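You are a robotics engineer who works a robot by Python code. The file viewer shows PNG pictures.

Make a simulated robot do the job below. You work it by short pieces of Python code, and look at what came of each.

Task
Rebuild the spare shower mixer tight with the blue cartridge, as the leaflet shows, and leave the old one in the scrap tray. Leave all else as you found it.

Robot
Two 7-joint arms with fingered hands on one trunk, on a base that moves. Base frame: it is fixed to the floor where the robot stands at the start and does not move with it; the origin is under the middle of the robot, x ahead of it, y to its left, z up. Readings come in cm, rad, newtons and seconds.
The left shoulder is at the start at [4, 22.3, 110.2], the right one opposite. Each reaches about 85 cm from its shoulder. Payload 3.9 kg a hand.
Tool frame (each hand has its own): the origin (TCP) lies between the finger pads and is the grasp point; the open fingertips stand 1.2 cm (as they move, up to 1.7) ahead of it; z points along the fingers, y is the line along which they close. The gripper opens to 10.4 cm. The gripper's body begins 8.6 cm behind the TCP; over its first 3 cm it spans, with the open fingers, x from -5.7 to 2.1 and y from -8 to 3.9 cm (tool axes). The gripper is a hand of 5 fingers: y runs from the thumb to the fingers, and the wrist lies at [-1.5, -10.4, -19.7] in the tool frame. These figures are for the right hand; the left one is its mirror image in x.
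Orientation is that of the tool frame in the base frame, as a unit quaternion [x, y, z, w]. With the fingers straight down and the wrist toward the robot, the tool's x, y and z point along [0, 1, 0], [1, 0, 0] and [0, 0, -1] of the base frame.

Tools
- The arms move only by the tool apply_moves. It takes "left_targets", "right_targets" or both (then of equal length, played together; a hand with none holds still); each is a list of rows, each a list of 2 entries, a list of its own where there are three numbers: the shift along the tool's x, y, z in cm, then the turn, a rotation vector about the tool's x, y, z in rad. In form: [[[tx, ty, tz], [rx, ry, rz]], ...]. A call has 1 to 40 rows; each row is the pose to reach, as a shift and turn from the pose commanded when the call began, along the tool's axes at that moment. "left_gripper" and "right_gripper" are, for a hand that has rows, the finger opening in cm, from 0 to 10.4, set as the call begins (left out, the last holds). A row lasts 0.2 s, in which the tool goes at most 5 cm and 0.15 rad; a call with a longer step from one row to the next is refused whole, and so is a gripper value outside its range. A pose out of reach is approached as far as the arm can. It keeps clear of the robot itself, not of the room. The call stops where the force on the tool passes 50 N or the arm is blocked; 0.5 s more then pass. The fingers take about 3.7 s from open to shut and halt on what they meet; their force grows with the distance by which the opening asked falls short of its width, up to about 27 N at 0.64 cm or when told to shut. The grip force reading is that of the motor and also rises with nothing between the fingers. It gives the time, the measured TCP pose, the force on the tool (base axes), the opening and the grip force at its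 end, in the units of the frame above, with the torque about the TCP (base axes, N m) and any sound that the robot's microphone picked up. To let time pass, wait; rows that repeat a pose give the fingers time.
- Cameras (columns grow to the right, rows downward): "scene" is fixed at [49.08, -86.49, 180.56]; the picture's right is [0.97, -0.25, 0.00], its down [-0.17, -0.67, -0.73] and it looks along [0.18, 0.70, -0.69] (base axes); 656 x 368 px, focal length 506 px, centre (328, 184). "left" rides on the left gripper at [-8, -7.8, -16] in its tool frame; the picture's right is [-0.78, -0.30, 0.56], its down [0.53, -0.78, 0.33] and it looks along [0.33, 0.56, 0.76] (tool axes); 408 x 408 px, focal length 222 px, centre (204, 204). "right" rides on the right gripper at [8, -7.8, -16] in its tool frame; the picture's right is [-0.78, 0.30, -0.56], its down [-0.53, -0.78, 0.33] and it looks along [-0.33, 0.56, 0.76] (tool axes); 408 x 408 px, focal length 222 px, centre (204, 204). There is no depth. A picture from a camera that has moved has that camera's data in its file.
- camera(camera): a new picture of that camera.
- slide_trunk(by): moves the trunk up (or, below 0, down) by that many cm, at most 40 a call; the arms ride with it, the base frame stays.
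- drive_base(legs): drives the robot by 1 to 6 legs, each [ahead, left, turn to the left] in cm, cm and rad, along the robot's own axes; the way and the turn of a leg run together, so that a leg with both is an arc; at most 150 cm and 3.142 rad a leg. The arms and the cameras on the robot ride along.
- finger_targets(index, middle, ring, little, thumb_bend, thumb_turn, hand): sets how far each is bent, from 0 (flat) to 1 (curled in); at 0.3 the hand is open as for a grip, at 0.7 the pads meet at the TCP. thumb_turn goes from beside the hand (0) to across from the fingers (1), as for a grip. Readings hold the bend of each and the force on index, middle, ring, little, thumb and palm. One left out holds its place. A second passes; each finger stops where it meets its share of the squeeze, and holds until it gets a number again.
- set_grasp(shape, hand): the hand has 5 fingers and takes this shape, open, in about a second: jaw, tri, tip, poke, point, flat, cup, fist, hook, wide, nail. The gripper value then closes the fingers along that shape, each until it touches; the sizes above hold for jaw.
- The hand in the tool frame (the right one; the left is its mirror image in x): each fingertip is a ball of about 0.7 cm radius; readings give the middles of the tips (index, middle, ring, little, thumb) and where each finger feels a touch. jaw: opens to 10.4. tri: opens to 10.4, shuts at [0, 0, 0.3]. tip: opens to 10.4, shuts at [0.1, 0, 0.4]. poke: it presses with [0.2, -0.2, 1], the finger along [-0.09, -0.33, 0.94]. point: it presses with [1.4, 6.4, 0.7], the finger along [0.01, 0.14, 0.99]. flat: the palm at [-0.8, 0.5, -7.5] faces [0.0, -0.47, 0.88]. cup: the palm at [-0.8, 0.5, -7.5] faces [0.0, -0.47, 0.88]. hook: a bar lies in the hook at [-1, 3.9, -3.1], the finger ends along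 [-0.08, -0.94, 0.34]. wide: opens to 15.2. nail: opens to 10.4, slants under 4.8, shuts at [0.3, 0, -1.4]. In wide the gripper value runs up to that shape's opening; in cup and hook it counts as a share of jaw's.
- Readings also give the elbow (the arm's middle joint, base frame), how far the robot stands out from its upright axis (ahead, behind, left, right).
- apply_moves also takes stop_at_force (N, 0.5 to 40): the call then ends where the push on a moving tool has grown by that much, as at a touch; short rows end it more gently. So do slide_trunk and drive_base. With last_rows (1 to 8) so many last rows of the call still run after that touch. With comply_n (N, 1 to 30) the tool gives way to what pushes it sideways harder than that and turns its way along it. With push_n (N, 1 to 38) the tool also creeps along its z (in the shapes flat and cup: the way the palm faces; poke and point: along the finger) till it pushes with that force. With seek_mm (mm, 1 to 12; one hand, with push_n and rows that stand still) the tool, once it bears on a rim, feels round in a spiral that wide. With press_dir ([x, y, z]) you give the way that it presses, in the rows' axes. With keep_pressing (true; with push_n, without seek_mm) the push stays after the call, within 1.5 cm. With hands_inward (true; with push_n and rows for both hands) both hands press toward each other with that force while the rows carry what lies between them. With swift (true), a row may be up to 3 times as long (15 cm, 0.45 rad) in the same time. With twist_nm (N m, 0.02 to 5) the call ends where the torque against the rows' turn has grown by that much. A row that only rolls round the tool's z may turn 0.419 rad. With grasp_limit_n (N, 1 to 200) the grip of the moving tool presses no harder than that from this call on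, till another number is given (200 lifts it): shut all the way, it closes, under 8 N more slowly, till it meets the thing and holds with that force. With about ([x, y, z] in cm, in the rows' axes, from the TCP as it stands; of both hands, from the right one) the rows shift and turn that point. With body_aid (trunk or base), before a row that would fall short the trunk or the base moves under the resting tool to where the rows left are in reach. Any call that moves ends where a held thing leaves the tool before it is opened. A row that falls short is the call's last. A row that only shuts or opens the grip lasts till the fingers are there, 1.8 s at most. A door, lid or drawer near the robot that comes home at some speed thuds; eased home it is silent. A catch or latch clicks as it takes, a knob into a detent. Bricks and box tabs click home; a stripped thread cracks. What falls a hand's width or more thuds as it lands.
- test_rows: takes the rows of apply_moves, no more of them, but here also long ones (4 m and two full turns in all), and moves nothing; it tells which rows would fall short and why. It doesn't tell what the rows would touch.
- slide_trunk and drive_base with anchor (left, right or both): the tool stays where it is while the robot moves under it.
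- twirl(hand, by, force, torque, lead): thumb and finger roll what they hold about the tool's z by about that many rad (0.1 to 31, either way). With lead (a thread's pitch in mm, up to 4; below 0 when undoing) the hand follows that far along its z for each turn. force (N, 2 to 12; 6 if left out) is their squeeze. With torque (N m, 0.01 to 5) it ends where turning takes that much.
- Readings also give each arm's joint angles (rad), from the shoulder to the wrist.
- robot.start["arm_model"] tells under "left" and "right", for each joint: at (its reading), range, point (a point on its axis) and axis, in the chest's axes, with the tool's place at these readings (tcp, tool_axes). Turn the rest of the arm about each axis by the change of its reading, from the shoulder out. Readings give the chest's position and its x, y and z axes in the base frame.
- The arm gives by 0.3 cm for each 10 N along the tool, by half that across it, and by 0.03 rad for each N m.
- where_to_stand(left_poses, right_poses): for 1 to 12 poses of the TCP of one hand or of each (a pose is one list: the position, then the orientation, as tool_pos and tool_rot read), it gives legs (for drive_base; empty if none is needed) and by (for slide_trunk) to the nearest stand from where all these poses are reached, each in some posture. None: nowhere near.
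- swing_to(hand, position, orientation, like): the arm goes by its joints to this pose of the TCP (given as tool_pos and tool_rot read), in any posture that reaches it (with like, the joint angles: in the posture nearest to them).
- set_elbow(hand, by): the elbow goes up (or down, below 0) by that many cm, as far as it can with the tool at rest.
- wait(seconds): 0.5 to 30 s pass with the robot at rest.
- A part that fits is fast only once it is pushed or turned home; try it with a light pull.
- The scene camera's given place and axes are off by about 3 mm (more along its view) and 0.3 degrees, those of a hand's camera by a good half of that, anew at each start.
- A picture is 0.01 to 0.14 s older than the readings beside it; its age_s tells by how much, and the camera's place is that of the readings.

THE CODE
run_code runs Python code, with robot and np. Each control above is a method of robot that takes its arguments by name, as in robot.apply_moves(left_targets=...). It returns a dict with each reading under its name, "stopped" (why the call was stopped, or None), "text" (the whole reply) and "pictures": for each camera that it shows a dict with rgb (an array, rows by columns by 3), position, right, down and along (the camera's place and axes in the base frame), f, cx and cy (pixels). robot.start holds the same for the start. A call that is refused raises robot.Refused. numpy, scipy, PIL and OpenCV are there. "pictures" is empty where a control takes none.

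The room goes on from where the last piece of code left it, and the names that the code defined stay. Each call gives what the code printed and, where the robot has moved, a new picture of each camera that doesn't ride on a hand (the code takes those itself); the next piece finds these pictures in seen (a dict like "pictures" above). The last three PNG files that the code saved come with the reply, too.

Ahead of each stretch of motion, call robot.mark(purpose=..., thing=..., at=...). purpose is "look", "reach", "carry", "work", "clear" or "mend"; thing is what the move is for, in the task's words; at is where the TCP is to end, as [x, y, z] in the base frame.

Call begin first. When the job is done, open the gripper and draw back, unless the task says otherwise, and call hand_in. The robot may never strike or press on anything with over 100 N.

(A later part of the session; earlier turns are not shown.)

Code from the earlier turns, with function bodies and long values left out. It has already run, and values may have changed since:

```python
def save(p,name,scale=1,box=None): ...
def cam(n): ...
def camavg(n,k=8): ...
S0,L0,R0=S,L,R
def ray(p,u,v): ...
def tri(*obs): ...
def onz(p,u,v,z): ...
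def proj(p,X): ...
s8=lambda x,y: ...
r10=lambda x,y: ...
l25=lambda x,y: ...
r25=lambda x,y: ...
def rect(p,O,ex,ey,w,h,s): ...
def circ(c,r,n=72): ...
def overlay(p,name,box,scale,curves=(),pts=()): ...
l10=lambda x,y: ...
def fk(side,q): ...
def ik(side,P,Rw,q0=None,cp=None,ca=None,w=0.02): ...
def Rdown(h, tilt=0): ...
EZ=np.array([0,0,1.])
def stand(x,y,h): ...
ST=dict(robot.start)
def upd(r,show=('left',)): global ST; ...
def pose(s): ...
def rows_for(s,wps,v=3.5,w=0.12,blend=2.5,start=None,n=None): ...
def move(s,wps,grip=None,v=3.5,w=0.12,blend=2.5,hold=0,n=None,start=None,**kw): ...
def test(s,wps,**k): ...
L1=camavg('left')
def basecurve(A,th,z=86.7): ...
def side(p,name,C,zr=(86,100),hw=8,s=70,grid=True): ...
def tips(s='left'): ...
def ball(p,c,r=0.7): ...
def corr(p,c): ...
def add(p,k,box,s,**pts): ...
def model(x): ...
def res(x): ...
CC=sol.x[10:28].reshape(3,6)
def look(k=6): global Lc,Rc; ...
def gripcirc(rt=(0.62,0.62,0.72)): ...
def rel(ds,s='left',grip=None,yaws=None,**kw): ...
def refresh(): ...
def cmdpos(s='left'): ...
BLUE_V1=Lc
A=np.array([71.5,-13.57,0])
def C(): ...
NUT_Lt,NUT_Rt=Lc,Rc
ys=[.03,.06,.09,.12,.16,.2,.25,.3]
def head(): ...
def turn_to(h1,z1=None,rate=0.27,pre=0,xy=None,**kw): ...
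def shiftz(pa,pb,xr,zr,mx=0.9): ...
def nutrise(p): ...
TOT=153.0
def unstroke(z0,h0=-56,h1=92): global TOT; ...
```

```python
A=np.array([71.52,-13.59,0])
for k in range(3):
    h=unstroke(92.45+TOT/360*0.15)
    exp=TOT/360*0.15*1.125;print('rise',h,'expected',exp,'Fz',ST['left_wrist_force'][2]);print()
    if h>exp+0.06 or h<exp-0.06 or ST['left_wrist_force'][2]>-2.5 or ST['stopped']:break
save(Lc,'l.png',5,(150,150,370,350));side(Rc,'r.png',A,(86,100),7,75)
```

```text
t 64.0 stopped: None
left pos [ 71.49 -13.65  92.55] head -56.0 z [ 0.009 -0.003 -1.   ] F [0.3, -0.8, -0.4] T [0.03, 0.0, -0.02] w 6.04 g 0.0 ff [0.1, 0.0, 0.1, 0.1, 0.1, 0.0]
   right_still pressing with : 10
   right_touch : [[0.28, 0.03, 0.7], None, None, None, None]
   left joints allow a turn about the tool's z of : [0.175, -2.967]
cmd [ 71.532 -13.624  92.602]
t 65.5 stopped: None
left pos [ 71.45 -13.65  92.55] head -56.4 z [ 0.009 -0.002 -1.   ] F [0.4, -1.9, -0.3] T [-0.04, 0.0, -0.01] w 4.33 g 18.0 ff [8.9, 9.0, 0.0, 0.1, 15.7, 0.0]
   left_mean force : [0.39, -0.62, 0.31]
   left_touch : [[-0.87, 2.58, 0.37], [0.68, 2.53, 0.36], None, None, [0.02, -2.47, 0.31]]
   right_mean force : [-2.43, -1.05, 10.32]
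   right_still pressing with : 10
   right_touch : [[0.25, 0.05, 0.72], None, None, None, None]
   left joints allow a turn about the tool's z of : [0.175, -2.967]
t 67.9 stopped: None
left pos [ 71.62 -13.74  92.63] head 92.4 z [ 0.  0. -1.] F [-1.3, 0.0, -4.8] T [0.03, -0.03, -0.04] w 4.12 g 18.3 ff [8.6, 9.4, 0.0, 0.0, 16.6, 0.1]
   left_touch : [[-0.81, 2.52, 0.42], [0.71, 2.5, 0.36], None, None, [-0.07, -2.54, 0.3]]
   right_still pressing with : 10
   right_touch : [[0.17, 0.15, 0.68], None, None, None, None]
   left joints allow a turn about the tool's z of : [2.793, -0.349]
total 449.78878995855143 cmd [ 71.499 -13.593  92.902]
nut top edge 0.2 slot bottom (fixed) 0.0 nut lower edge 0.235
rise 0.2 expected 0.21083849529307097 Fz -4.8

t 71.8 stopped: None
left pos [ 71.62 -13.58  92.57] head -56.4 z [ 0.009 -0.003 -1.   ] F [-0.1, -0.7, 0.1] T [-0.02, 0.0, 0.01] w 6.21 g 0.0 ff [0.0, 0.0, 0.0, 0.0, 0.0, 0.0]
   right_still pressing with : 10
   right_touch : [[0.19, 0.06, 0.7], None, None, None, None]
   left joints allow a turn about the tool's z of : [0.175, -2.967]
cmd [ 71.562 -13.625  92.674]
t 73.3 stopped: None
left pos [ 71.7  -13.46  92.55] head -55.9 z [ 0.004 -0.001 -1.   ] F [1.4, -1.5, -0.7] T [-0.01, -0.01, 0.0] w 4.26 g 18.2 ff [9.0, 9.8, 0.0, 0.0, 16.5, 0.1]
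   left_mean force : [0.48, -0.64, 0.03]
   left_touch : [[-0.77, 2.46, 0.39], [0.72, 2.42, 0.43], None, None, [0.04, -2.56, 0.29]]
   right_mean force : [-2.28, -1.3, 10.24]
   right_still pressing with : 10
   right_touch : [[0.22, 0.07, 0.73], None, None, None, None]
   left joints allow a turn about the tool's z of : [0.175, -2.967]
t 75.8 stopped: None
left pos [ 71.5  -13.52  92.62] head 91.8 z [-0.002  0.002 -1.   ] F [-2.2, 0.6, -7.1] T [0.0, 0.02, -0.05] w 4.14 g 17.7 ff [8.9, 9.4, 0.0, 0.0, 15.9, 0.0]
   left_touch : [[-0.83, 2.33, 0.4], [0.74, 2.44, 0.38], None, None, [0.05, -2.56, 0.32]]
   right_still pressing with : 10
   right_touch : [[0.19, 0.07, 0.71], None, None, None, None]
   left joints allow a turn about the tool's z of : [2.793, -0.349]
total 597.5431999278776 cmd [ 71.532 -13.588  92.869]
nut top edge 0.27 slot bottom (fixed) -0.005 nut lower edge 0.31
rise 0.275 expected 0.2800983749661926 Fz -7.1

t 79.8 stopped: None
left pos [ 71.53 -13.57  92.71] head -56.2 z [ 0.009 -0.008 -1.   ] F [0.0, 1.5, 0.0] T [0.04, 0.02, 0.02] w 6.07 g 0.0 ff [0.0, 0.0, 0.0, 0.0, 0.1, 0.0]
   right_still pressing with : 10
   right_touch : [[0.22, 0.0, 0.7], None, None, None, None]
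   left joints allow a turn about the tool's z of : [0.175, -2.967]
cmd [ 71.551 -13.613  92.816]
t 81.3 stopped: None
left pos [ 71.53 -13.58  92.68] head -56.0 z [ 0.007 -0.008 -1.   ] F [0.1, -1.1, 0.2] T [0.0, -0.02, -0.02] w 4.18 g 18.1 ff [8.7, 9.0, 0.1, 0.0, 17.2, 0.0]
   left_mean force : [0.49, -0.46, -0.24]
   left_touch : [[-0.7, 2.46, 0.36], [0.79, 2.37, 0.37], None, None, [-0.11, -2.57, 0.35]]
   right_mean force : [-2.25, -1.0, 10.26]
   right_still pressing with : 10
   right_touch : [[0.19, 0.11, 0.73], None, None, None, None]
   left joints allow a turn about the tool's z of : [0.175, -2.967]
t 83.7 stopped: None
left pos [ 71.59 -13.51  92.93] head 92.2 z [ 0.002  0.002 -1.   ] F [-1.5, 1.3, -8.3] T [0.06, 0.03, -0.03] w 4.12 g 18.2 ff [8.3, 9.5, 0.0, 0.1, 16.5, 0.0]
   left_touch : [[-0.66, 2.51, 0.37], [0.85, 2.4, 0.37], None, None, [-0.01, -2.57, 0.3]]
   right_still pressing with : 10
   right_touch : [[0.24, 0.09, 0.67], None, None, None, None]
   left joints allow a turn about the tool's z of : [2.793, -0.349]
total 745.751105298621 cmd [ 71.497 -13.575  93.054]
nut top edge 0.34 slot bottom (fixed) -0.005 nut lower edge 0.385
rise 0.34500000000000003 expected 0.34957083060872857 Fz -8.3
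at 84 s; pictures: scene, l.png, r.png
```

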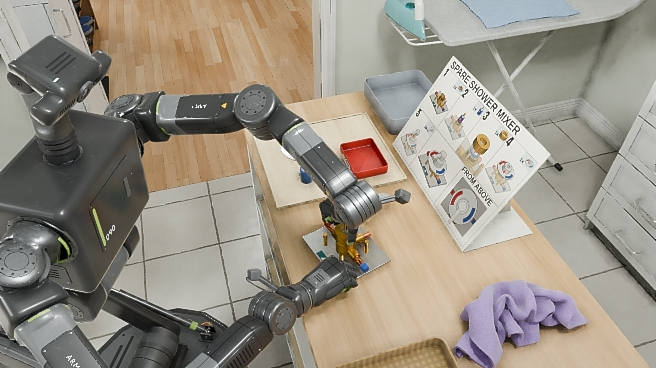

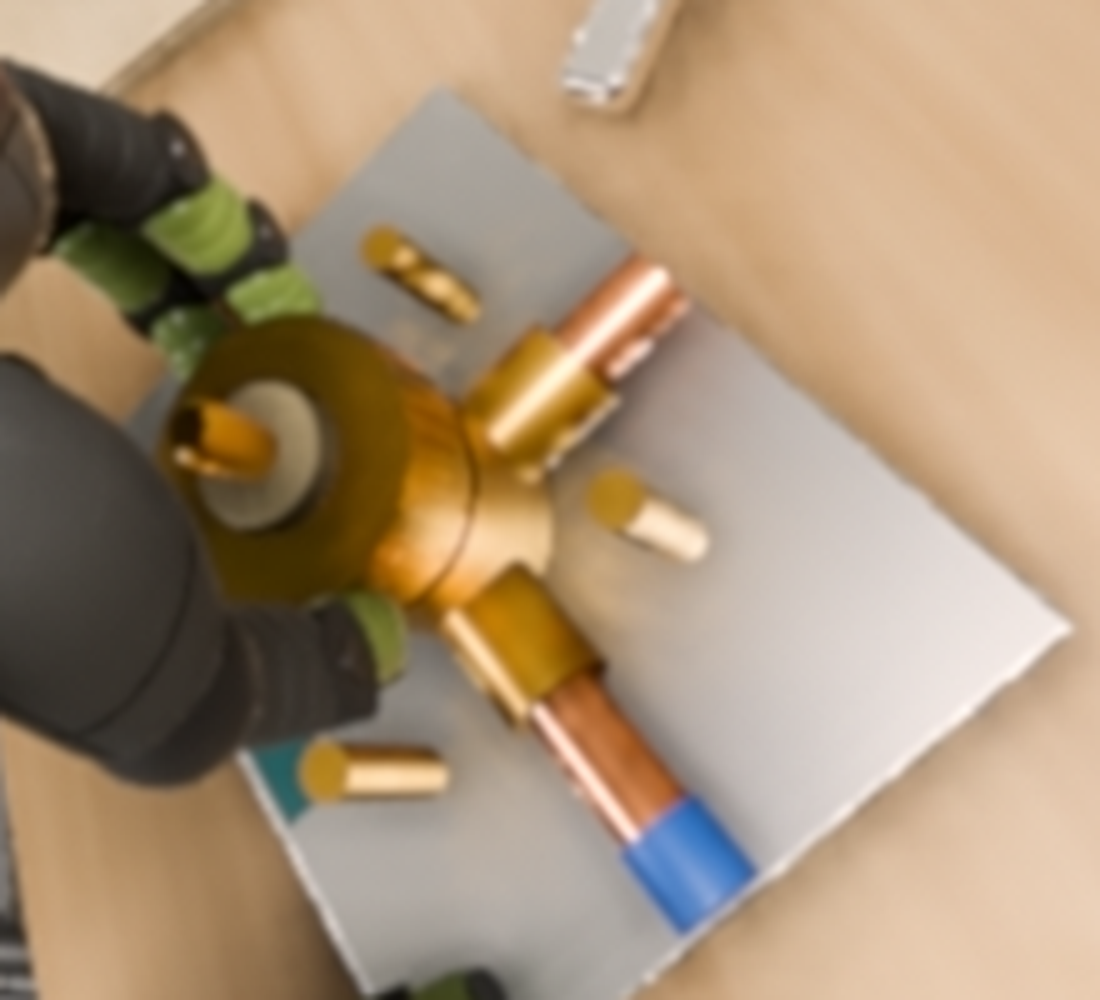

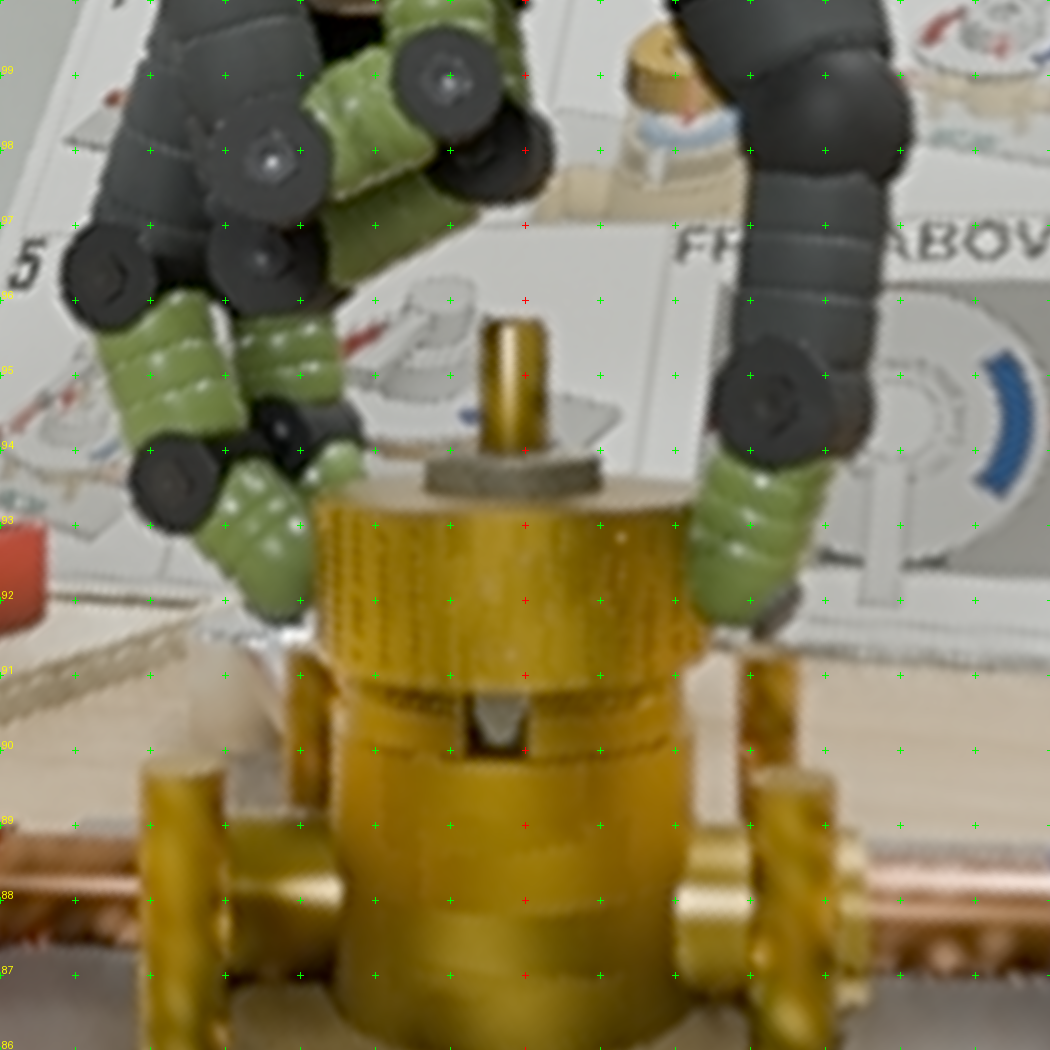

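```python
for k in range(3):
    h=unstroke(92.45+TOT/360*0.15)
    exp=TOT/360*0.15*1.125;print('rise',h,'expected',exp,'Fz',ST['left_wrist_force'][2]);print()
    if h>exp+0.06 or h<exp-0.04 or ST['left_wrist_force'][2]>-2.5 or ST['stopped']:break
save(Lc,'l.png',5,(150,150,370,350));side(Rc,'r.png',A,(86,100),7,75)
```

```text
t 87.6 stopped: None
left pos [ 71.6  -13.7   92.82] head -56.6 z [ 0.008 -0.006 -1.   ] F [0.0, 0.1, 0.0] T [0.0, -0.02, 0.02] w 6.03 g 0.0 ff [0.1, 0.0, 0.1, 0.1, 0.1, 0.0]
   right_still pressing with : 10
   right_touch : [[0.26, -0.07, 0.76], None, None, None, None]
   left joints allow a turn about the tool's z of : [0.175, -2.967]
cmd [ 71.576 -13.638  92.798]
t 89.1 stopped: None
left pos [ 71.54 -13.72  92.77] head -56.3 z [ 0.004 -0.005 -1.   ] F [1.1, -0.4, 0.4] T [0.03, -0.03, 0.08] w 4.31 g 18.1 ff [8.4, 9.5, 0.0, 0.0, 17.0, 0.0]
   left_mean force : [0.33, -0.27, 0.02]
   left_touch : [[-0.88, 2.44, 0.33], [0.77, 2.43, 0.41], None, None, [-0.01, -2.63, 0.27]]
   right_mean force : [-2.24, -0.84, 10.45]
   right_still pressing with : 10
   right_touch : [[0.22, 0.17, 0.61], None, None, None, None]
   left joints allow a turn about the tool's z of : [0.175, -2.967]
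t 91.5 stopped: None
left pos [ 71.47 -13.61  92.95] head 92.2 z [ 0.002  0.002 -1.   ] F [0.8, 1.3, -4.1] T [0.05, 0.02, -0.06] w 4.13 g 18.2 ff [8.7, 9.2, 0.0, 0.1, 16.1, 0.0]
   left_touch : [[-0.85, 2.38, 0.41], [0.63, 2.42, 0.47], None, None, [0.05, -2.65, 0.3]]
   right_still pressing with : 10
   right_touch : [[0.16, 0.1, 0.75], None, None, None, None]
   left joints allow a turn about the tool's z of : [2.793, -0.349]
total 894.2114314314064 cmd [ 71.587 -13.549  93.04 ]
nut top edge 0.59 slot bottom (fixed) -0.005 nut lower edge 0.45
rise 0.595 expected 0.41916160848347167 Fz -4.1
at 92 s; pictures: scene, l.png, r.png
```

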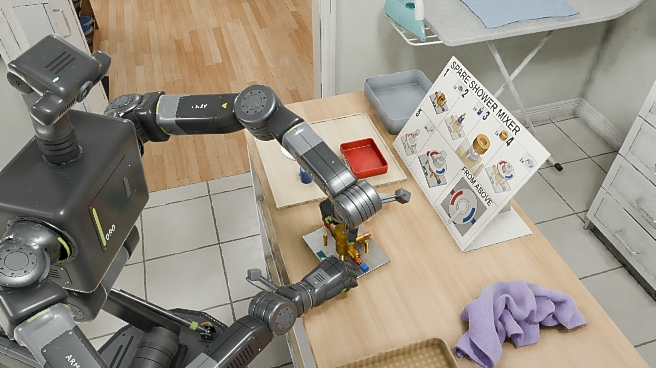

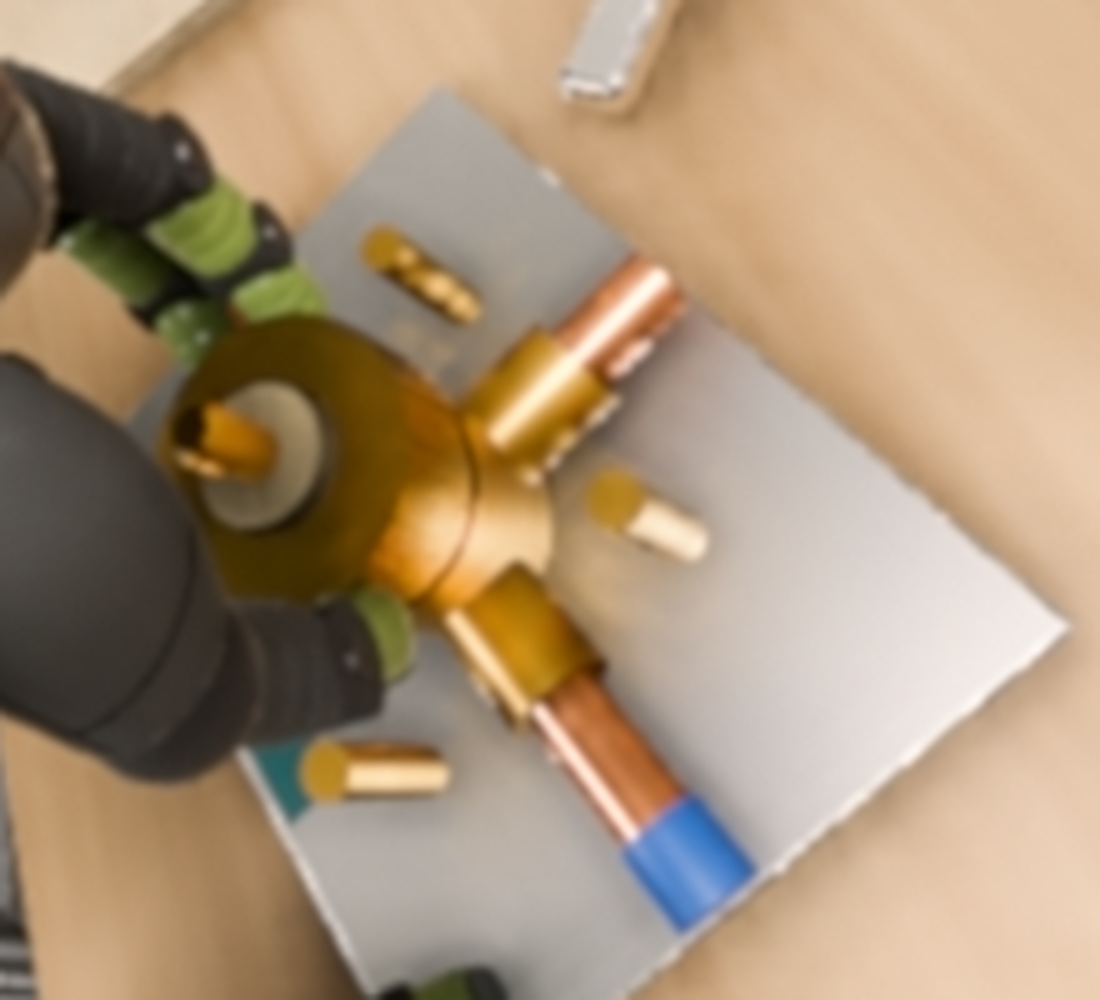

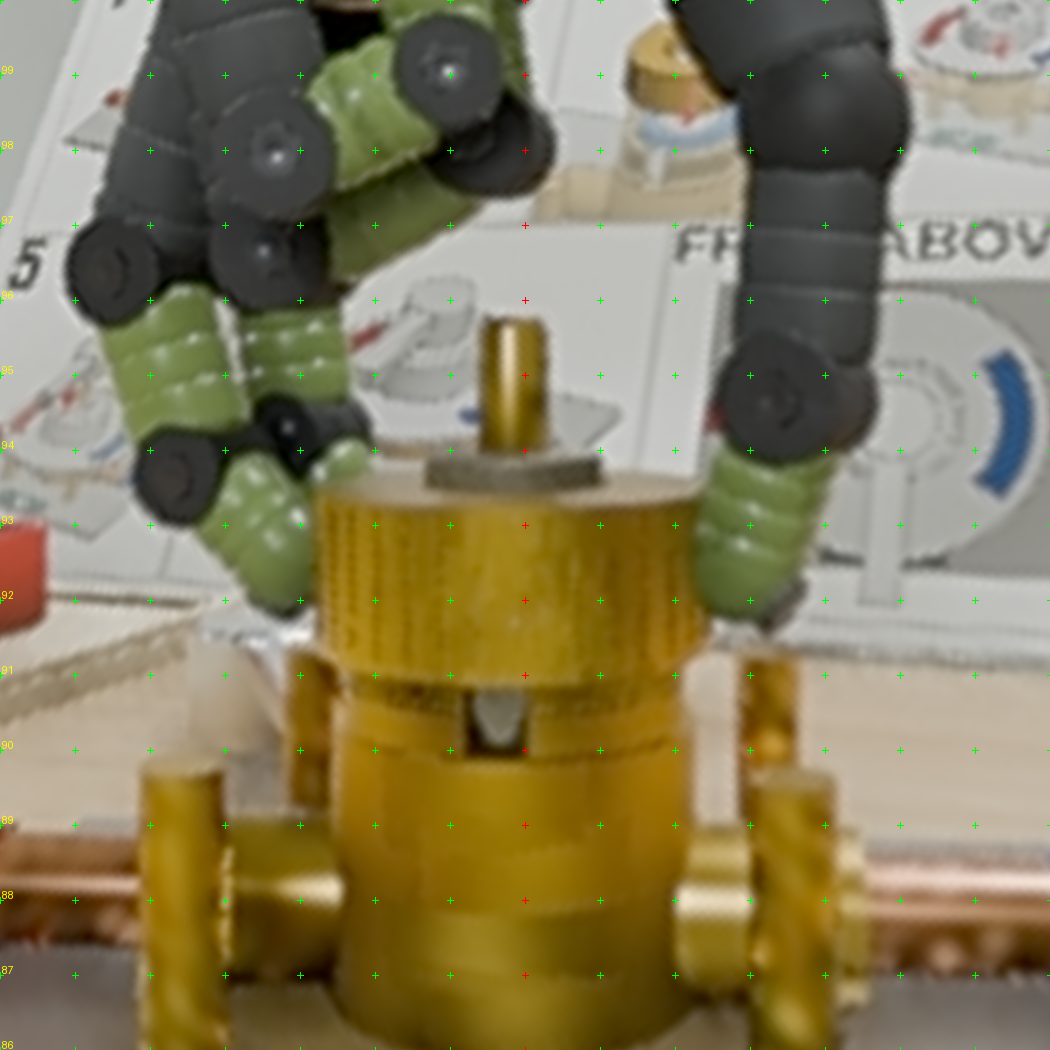

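```python
def nutrise(p):
    b=shiftz(NUT_Rt,p,(-.6,-.1),(89.7,90.08),.2);c=shiftz(NUT_Rt,p,(-.6,-.1),(90.25,90.65),1.2)
    print('slot bottom (fixed)',b,'nut lower edge',c);return c-b
for k in range(2):
    h=unstroke(92.45+TOT/360*0.15)
    exp=TOT*0.0005+0.01;print('rise',h,'expected',exp,'Fz',ST['left_wrist_force'][2]);print()
    if h>exp+0.06 or h<exp-0.04 or ST['left_wrist_force'][2]>-2.5 or ST['stopped']:break
save(Lc,'l.png',5,(150,150,370,350));side(Rc,'r.png',A,(86,100),7,75)
```

```text
t 95.9 stopped: None
left pos [ 71.43 -13.74  92.81] head -56.2 z [ 0.005 -0.003 -1.   ] F [0.5, -1.0, 0.4] T [0.0, 0.02, 0.04] w 6.19 g 0.1 ff [0.1, 0.0, 0.0, 0.0, 0.1, 0.1]
   right_still pressing with : 10
   right_touch : [[0.25, -0.03, 0.69], None, None, None, None]
   left joints allow a turn about the tool's z of : [0.175, -2.967]
cmd [ 71.476 -13.619  92.792]
t 97.6 stopped: None
left pos [ 71.61 -13.68  92.82] head -56.3 z [ 0.007 -0.002 -1.   ] F [0.4, -2.4, 0.1] T [0.02, 0.04, 0.03] w 4.19 g 18.2 ff [9.3, 9.5, 0.0, 0.0, 16.1, 0.0]
   left_mean force : [0.54, -1.04, 0.16]
   left_touch : [[-0.69, 2.26, 0.42], [0.7, 2.42, 0.43], None, None, [-0.03, -2.75, 0.32]]
   right_mean force : [-2.01, -0.81, 10.29]
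   right_still pressing with : 10
   right_touch : [[0.21, 0.13, 0.71], None, None, None, None]
   left joints allow a turn about the tool's z of : [0.175, -2.967]
t 100.1 stopped: None
left pos [ 71.51 -13.54  92.93] head 92.5 z [ 0.004  0.002 -1.   ] F [3.6, 2.1, -3.1] T [0.06, 0.01, 0.0] w 4.1 g 18.4 ff [9.0, 9.0, 0.1, 0.0, 16.4, 0.0]
   left_touch : [[-0.84, 2.26, 0.43], [0.71, 2.44, 0.45], None, None, [-0.11, -2.68, 0.3]]
   right_still pressing with : 10
   right_touch : [[0.23, 0.12, 0.68], None, None, None, None]
   left joints allow a turn about the tool's z of : [2.793, -0.349]
total 1043.0161938409697 cmd [ 71.494 -13.667  93.112]
slot bottom (fixed) 0.005 nut lower edge 0.525
rise 0.52 expected 0.5315080969204848 Fz -3.1

t 104.4 stopped: None
left pos [ 71.35 -13.69  92.91] head -56.5 z [ 0.008  0.    -1.   ] F [-0.5, 0.3, 0.2] T [0.03, 0.03, 0.01] w 6.04 g 0.1 ff [0.1, 0.0, 0.0, 0.0, 0.0, 0.0]
   right_still pressing with : 10
   right_touch : [[0.2, 0.1, 0.67], None, None, None, None]
   left joints allow a turn about the tool's z of : [0.175, -2.967]
cmd [ 71.499 -13.577  92.869]
t 105.9 stopped: None
left pos [ 71.52 -13.6   92.83] head -56.5 z [ 0.004 -0.001 -1.   ] F [1.0, -1.2, -0.4] T [0.04, 0.01, -0.05] w 4.25 g 17.3 ff [8.6, 9.0, 0.1, 0.0, 17.0, 0.0]
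   left_mean force : [0.35, -0.54, 0.19]
   left_touch : [[-0.8, 2.59, 0.41], [0.78, 2.43, 0.46], None, None, [-0.05, -2.55, 0.35]]
   right_mean force : [-1.57, -0.96, 10.15]
   right_still pressing with : 10
   right_touch : [[0.18, 0.04, 0.62], None, None, None, None]
   left joints allow a turn about the tool's z of : [0.175, -2.967]
t 108.3 stopped: None
left pos [ 71.48 -13.54  93.09] head 92.1 z [ 0.002  0.    -1.   ] F [1.9, -0.9, -4.4] T [-0.01, 0.0, -0.04] w 4.17 g 17.9 ff [8.1, 7.9, 0.1, 0.2, 17.9, 0.0]
   left_touch : [[-0.81, 2.42, 0.39], [0.79, 2.45, 0.4], None, None, [-0.11, -2.63, 0.28]]
   right_still pressing with : 10
   right_touch : [[0.26, 0.11, 0.66], None, None, None, None]
   left joints allow a turn about the tool's z of : [2.793, -0.349]
total 1191.614582434426 cmd [ 71.48  -13.572  93.182]
slot bottom (fixed) 0.01 nut lower edge 0.605
rise 0.595 expected 0.605807291217213 Fz -4.4
at 108 s; pictures: scene, l.png, r.png
```

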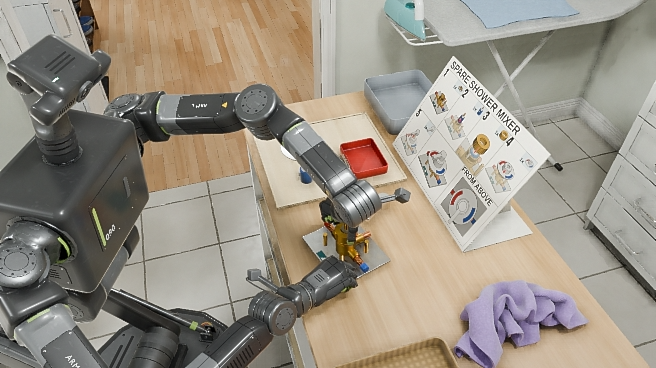

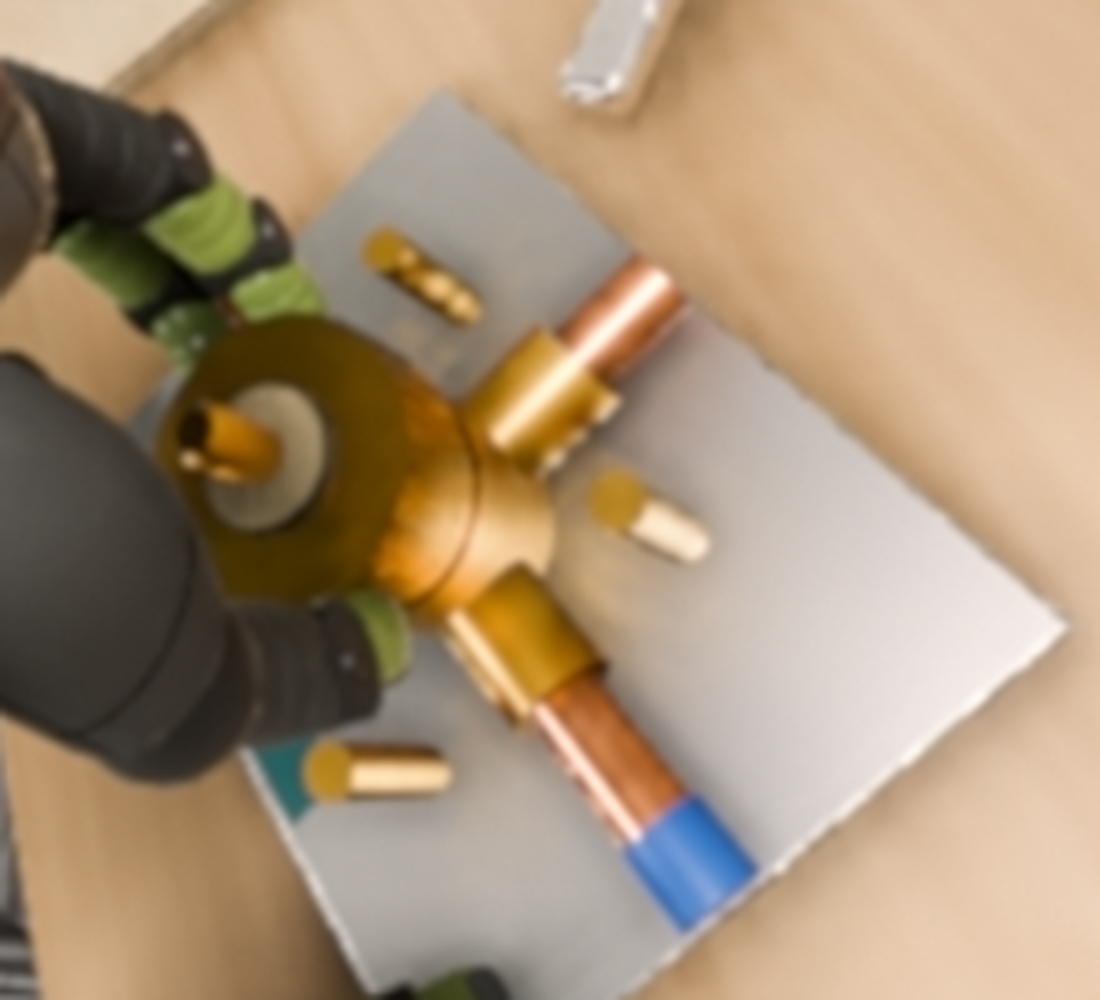

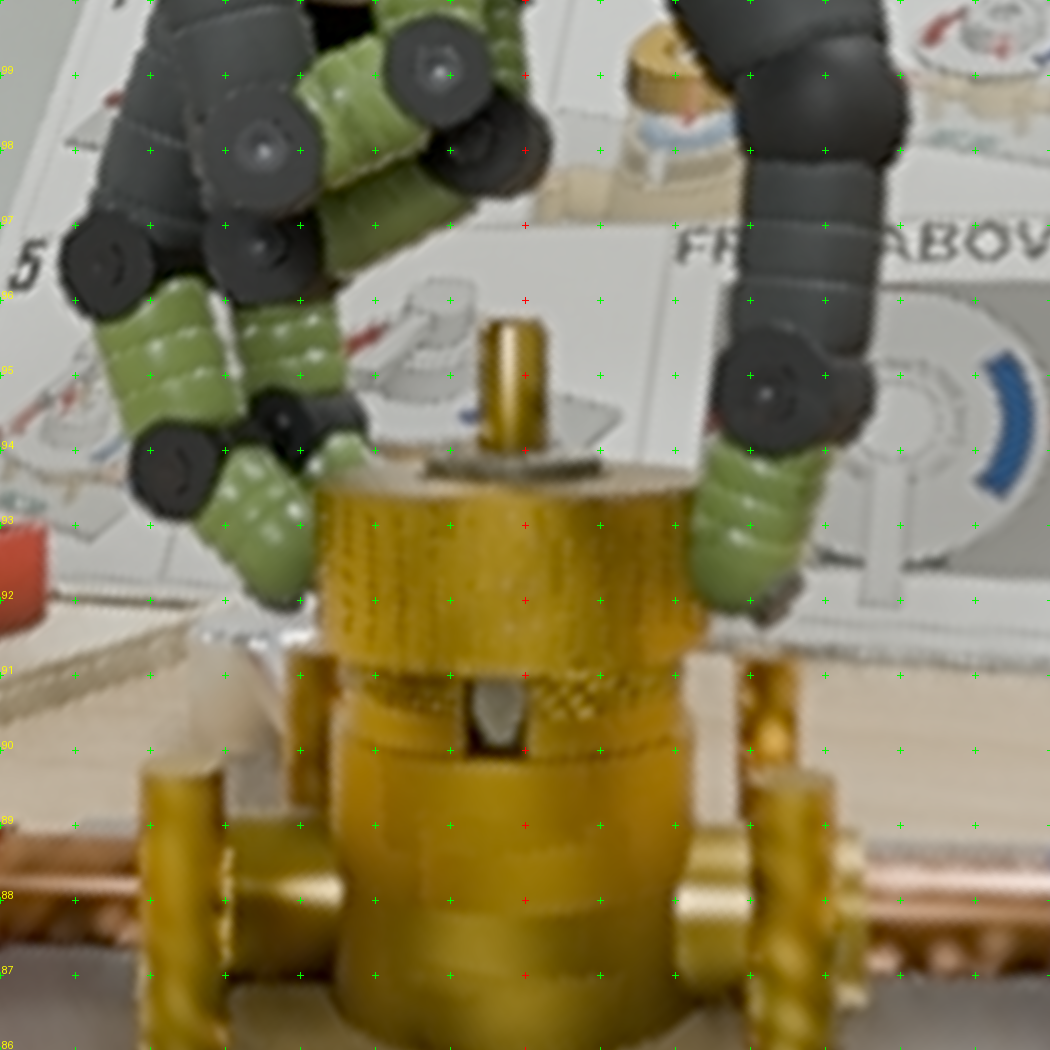

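```python
for k in range(3):
    h=unstroke(92.45+TOT/360*0.15)
    exp=TOT*0.0005+0.005;print('rise',h,'expected',exp,'Fz',ST['left_wrist_force'][2]);print()
    if h>exp+0.05 or h<exp-0.04 or ST['left_wrist_force'][2]>-2.3 or ST['stopped']:break
save(Lc,'l.png',5,(150,150,370,350));side(Rc,'r.png',A,(86,100),7,75)
```

```text
t 112.6 stopped: None
left pos [ 71.47 -13.53  93.07] head -56.0 z [ 0.01  -0.005 -1.   ] F [0.3, 0.1, -1.0] T [0.0, 0.01, -0.04] w 6.15 g 0.1 ff [0.0, 0.0, 0.0, 0.0, 0.0, 0.1]
   right_still pressing with : 10
   right_touch : [[0.16, 0.0, 0.7], None, None, None, None]
   left joints allow a turn about the tool's z of : [0.175, -2.967]
cmd [ 71.611 -13.628  93.004]
t 114.1 stopped: None
left pos [ 71.58 -13.56  92.91] head -55.7 z [ 0.008 -0.006 -1.   ] F [1.7, -0.7, 0.6] T [-0.01, -0.01, 0.02] w 4.28 g 17.6 ff [8.5, 9.8, 0.1, 0.0, 16.7, 0.0]
   left_mean force : [0.67, -0.69, -0.02]
   left_touch : [[-0.88, 2.53, 0.45], [0.83, 2.59, 0.4], None, None, [0.06, -2.54, 0.29]]
   right_mean force : [-1.79, -0.75, 10.42]
   right_still pressing with : 10
   right_touch : [[0.16, 0.08, 0.69], None, None, None, None]
   left joints allow a turn about the tool's z of : [0.175, -2.967]
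t 116.7 stopped: None
left pos [ 71.52 -13.51  93.  ] head 91.7 z [ 0.004  0.002 -1.   ] F [-0.5, 1.8, -6.3] T [0.05, -0.04, -0.05] w 4.19 g 18.0 ff [8.7, 9.6, 0.0, 0.0, 15.8, 0.0]
   left_touch : [[-0.77, 2.35, 0.4], [0.72, 2.46, 0.47], None, None, [0.01, -2.6, 0.29]]
   right_still pressing with : 10
   right_touch : [[0.19, 0.08, 0.68], None, None, None, None]
   left joints allow a turn about the tool's z of : [2.793, -0.349]
total 1339.0025688957421 cmd [ 71.579 -13.589  93.196]
slot bottom (fixed) 0.005 nut lower edge 0.675
rise 0.67 expected 0.674501284447871 Fz -6.3

t 121.1 stopped: None
left pos [ 71.55 -13.55  92.94] head -56.1 z [ 0.009 -0.003 -1.   ] F [-0.9, -0.2, -0.5] T [0.0, 0.02, 0.01] w 5.97 g 0.1 ff [0.1, 0.0, 0.1, 0.0, 0.0, 0.1]
   right_still pressing with : 10
   right_touch : [[0.19, 0.07, 0.65], None, None, None, None]
   left joints allow a turn about the tool's z of : [0.175, -2.967]
cmd [ 71.532 -13.596  93.068]
t 122.6 stopped: None
left pos [ 71.52 -13.57  92.94] head -56.1 z [ 0.007 -0.004 -1.   ] F [-0.1, -0.6, 0.7] T [0.0, 0.0, -0.05] w 4.27 g 18.0 ff [8.2, 7.9, 0.1, 0.1, 16.3, 0.0]
   left_mean force : [0.37, -0.31, -0.08]
   left_touch : [[-0.82, 2.54, 0.45], [0.78, 2.47, 0.42], None, None, [0.01, -2.51, 0.24]]
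   right_mean force : [-1.42, -0.81, 10.05]
   right_still pressing with : 10
   right_touch : [[0.2, 0.08, 0.65], None, None, None, None]
   left joints allow a turn about the tool's z of : [0.175, -2.967]
t 125.7 stopped: None
left pos [ 71.55 -13.62  93.55] head 91.8 z [ 0.002  0.004 -1.   ] F [-0.1, 0.7, -0.4] T [-0.02, -0.04, -0.02] w 4.19 g 18.4 ff [9.7, 8.6, 0.0, 0.1, 17.4, 0.1]
   left_touch : [[-0.68, 2.5, 0.51], [0.7, 2.5, 0.4], None, None, [-0.04, -2.54, 0.31]]
   right_still pressing with : 10
   right_touch : [[0.15, 0.08, 0.7], None, None, None, None]
   left joints allow a turn about the tool's z of : [2.793, -0.349]
total 1486.900957072425 cmd [ 71.486 -13.562  93.307]
slot bottom (fixed) 0.015 nut lower edge 1.12
rise 1.1050000000000002 expected 0.7484504785362125 Fz -0.4
at 126 s; pictures: scene, l.png, r.png
```

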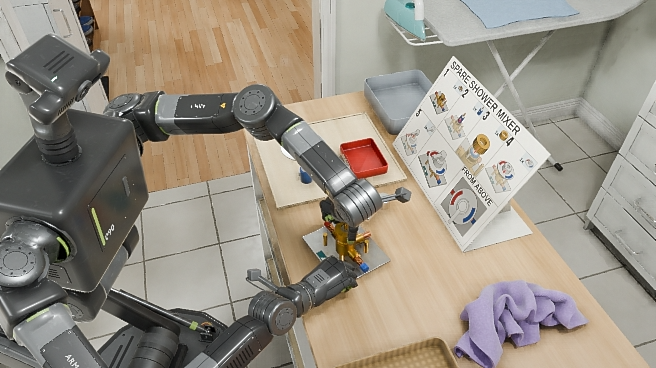

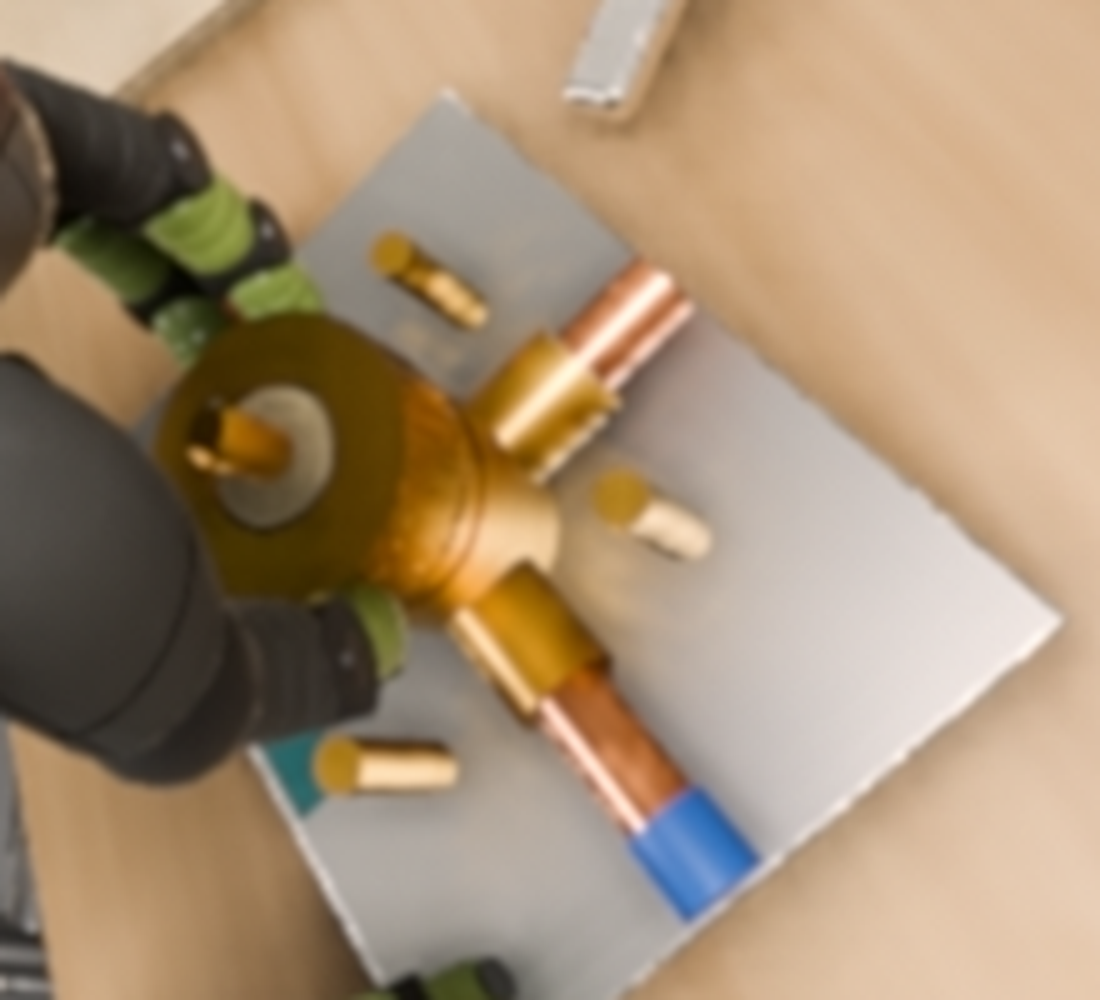

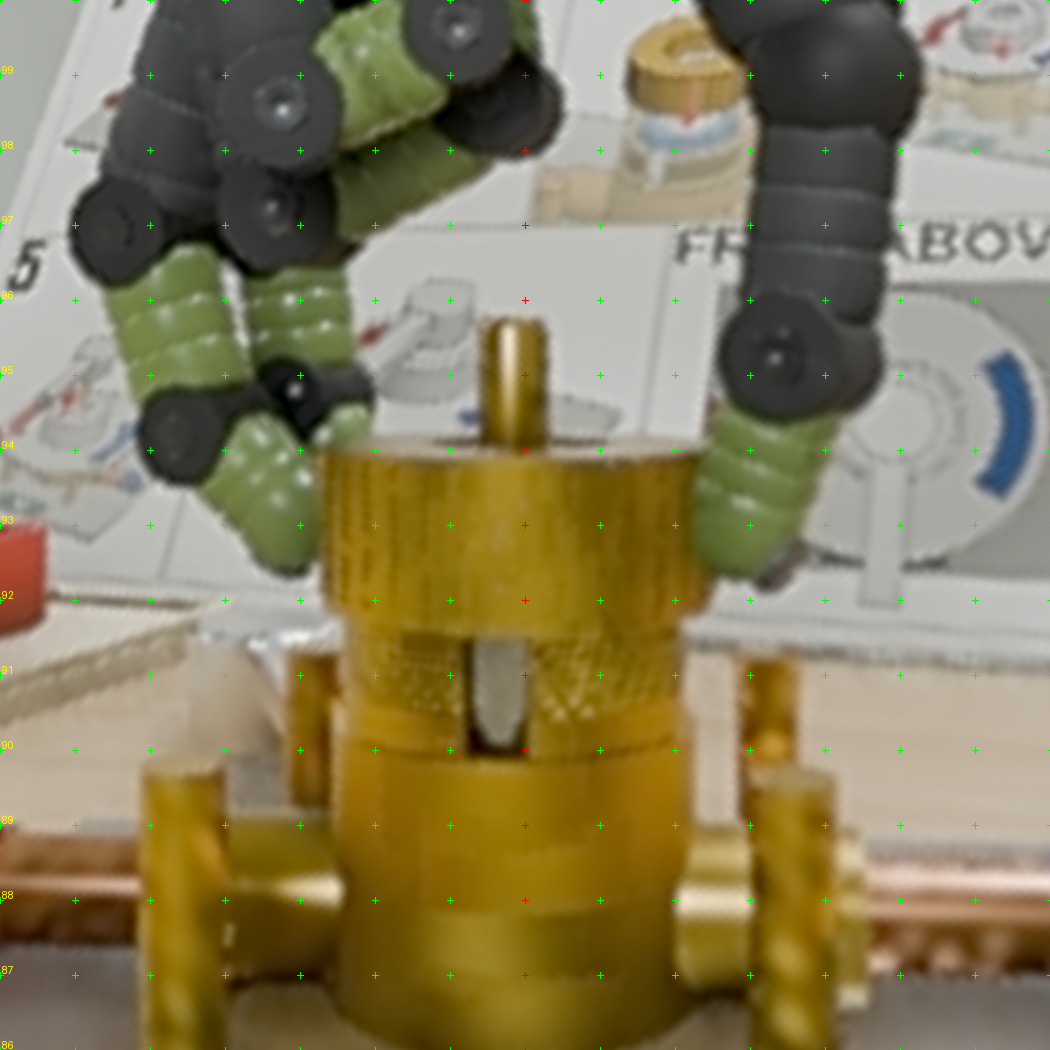

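```python
NUT_F=pose('left');NUT_Lf,NUT_Rf=Lc,Rc
PN=np.array([65.5,-1.3,0])
robot.mark(purpose='carry',thing='brass nut of the mixer',at=[65.5,-1.3,87.55])
r=rel([.4,.9,1.4,1.9,2.4,2.9,3.4,3.9,4.4,4.9,5.3],stop_at_force=6)
look();side(Rc,'r.png',A,(86,100),7,75);OLD_R0=Rc;NUT_L2=Lc
assert not r['stopped']
wp=[(PN+98.3*EZ,Rdown(15)),(PN+88.2*EZ,Rdown(0))]
t=robot.test_rows(left_targets=rows_for('left',wp+[(PN+87.3*EZ,None)],start=C()))['text'];print(t)
assert t.startswith('every row')
r=move('left',wp,v=3.2,w=0.13,start=C())
r=rel([-.2,-.35,-.5,-.62,-.74,-.86,-.98,-1.1],stop_at_force=2.5)
gripcirc()
look();save(Lc,'l.png',2.5)
```

```text
t 129.1 stopped: None
left pos [ 71.61 -13.67  98.53] head 91.8 z [ 0.002  0.004 -1.   ] F [-1.0, -0.1, -0.5] T [-0.03, 0.0, 0.01] w 4.19 g 17.9 ff [9.5, 8.6, 0.0, 0.0, 17.5, 0.0]
   left_touch : [[-0.67, 2.54, 0.42], [0.68, 2.47, 0.41], None, None, [-0.09, -2.48, 0.29]]
   right_still pressing with : 10
   right_touch : [[0.17, 0.12, 0.7], None, None, None, None]
   left joints allow a turn about the tool's z of : [2.793, -0.175]
every row is in reach
left fingertips at the last pose, as now bent (base frame): [[68.4, -2.3, 86.9], [68.4, -0.5, 86.9], [64.9, 1.2, 93.7], [64.8, 2.3, 94.2], [62.5, -1.4, 86.9]]
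t 133.2 stopped: None
left pos [65.56 -1.69 88.1 ] head 0.6 z [-0.006 -0.009 -1.   ] F [0.8, 0.4, -0.8] T [0.01, 0.01, 0.01] w 4.19 g 18.1 ff [9.6, 8.6, 0.1, 0.1, 17.5, 0.0]
   left_touch : [[-0.69, 2.52, 0.43], [0.66, 2.54, 0.35], None, None, [-0.13, -2.55, 0.3]]
   right_still pressing with : 10
   right_touch : [[0.15, 0.17, 0.68], None, None, None, None]
   left joints allow a turn about the tool's z of : [1.047, -4.887]
t 135.0 stopped: stopped in row 6 (left hand): the force on the tool changed by as much as was asked; the commanded pose now lies on the row's line, as far along as the tool got
left pos [65.61 -1.36 87.57] head 0.5 z [-0.003 -0.008 -1.   ] F [-0.5, -1.4, 0.5] T [0.08, -0.06, 0.0] w 4.11 g 18.2 ff [9.0, 7.8, 0.0, 0.0, 17.4, 0.1]
   left_touch : [[-0.68, 2.55, 0.34], [0.74, 2.46, 0.49], None, None, [-0.07, -2.51, 0.19]]
   right_still pressing with : 10
   right_touch : [[0.23, 0.1, 0.72], None, None, None, None]
   left joints allow a turn about the tool's z of : [1.047, -4.887]
   stopped in row 6 (left hand) : the force on the tool changed by as much as was asked; the commanded pose now lies on the row's line, as far along as the tool got
tips [[-0.91, 2.86, 0.41], [1.04, 2.89, 0.51], [-0.01, -3.02, 0.31]] centre(tool) [0.108 0.059] r 2.36 base [65.667 -1.254 87.219]
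at 135 s; pictures: scene, r.png, l.png
```

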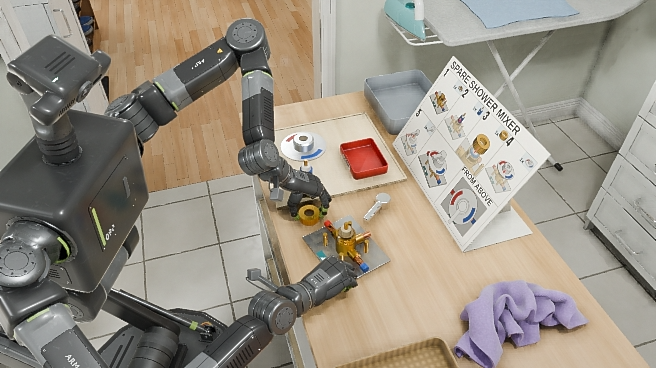

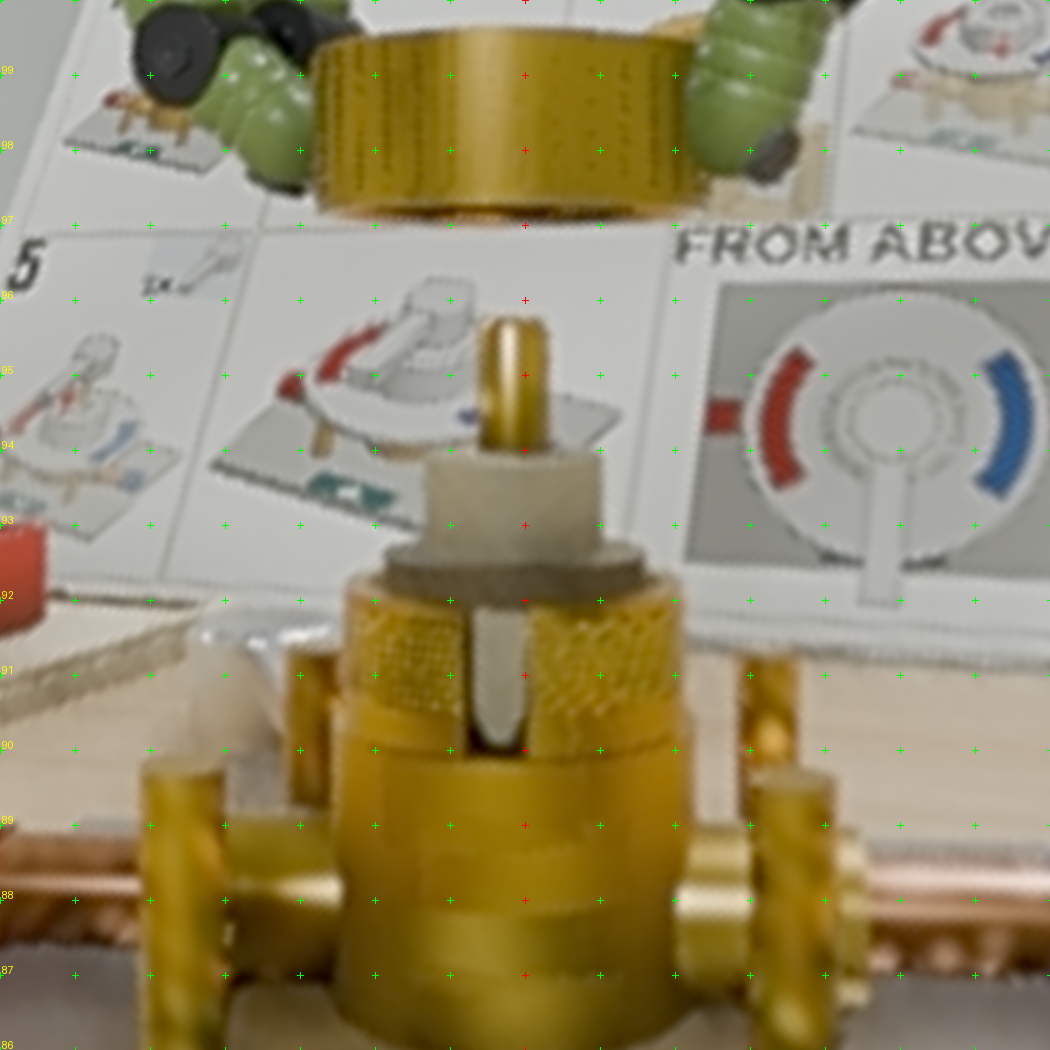

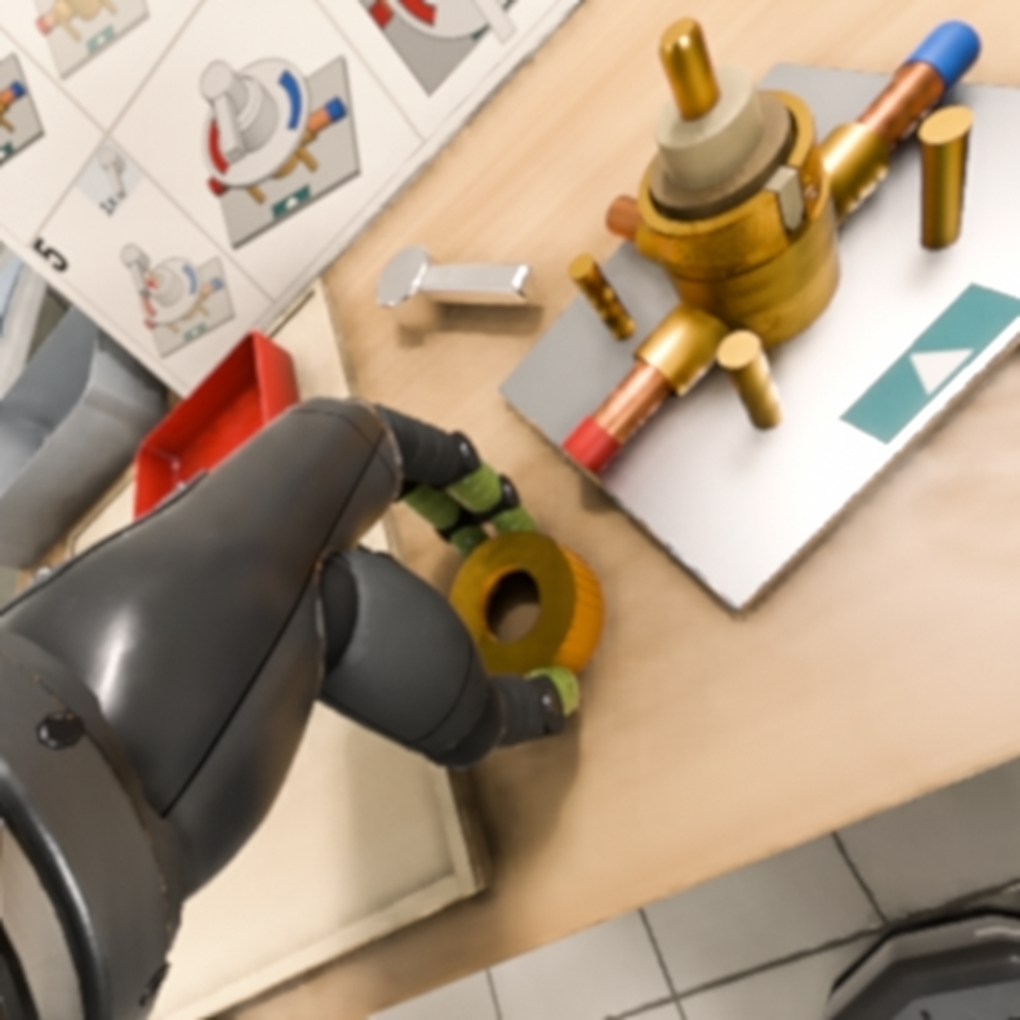

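```python
NUT_P=pose('left');NUT_L3=Lc;OLD_V1=Lc
L0c,L1c,R0c=corr(L0,CC[0]),corr(L1,CC[0]),corr(R0,CC[1]);S0c=corr(S0,CC[2])
Bt,e=tri((BLUE_V1,819/2.5,142/2.5),(L1c,195+255/20,345+580/20),(L0c,235+303/16,170+235/16));print(Bt,e)
def cart(c,ztop,ang):
    u=np.array([np.cos(ang),np.sin(ang),0]);v=np.array([-u[1],u[0],0]);c=np.r_[c[:2],ztop]
    lug=[c+r*u+s*v-3.55*EZ for r,s in[(1.7,.33),(2.25,.33),(2.25,-.33),(1.7,-.33)]]
    lf=[c+2.25*u+s*v-z*EZ for s,z in[(.33,3.55),(.33,4.75),(.12,5.15),(-.12,5.15),(-.33,4.75),(-.33,3.55)]]
    return [circ(c,.45),circ(c-1.9*EZ,1.17),circ(c-3.15*EZ,1.72),circ(c-7.1*EZ,1.72),np.array(lug),np.array(lf)]
overlay(BLUE_V1,'a.png',(290,40,390,160),9,cart(Bt,Bt[2],np.radians(180)))
overlay(OLD_V1,'b.png',(240,0,350,145),8,cart(A,95.75,np.radians(198)))
overlay(L1c,'c.png',(195,345,245,395),18,cart(Bt,Bt[2],np.radians(180)))
for n,(a,b) in dict(nr=((604,130),(560,345)),fr=((478,132),(822,283)),fl=((352,332),(690,62)),nl=((440,385),(440,115))).items():
    print(n,tri((BLUE_V1,a[0]/2.5,a[1]/2.5),(S0c,285+b[0]/8,130+b[1]/8)))
```

```text
[67.803 11.649 93.93 ] [0.07, 0.08, 0.1]
nr (array([80.242,  8.084, 89.952]), [0.0, 0.0])
fr (array([89.53 ,  8.615, 89.936]), [0.19, 0.19])
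fl (array([88.919, 21.088, 89.899]), [0.25, 0.25])
nl (array([79.591, 20.762, 89.92 ]), [0.02, 0.02])
at 135 s; pictures: a.png, b.png, c.png
```

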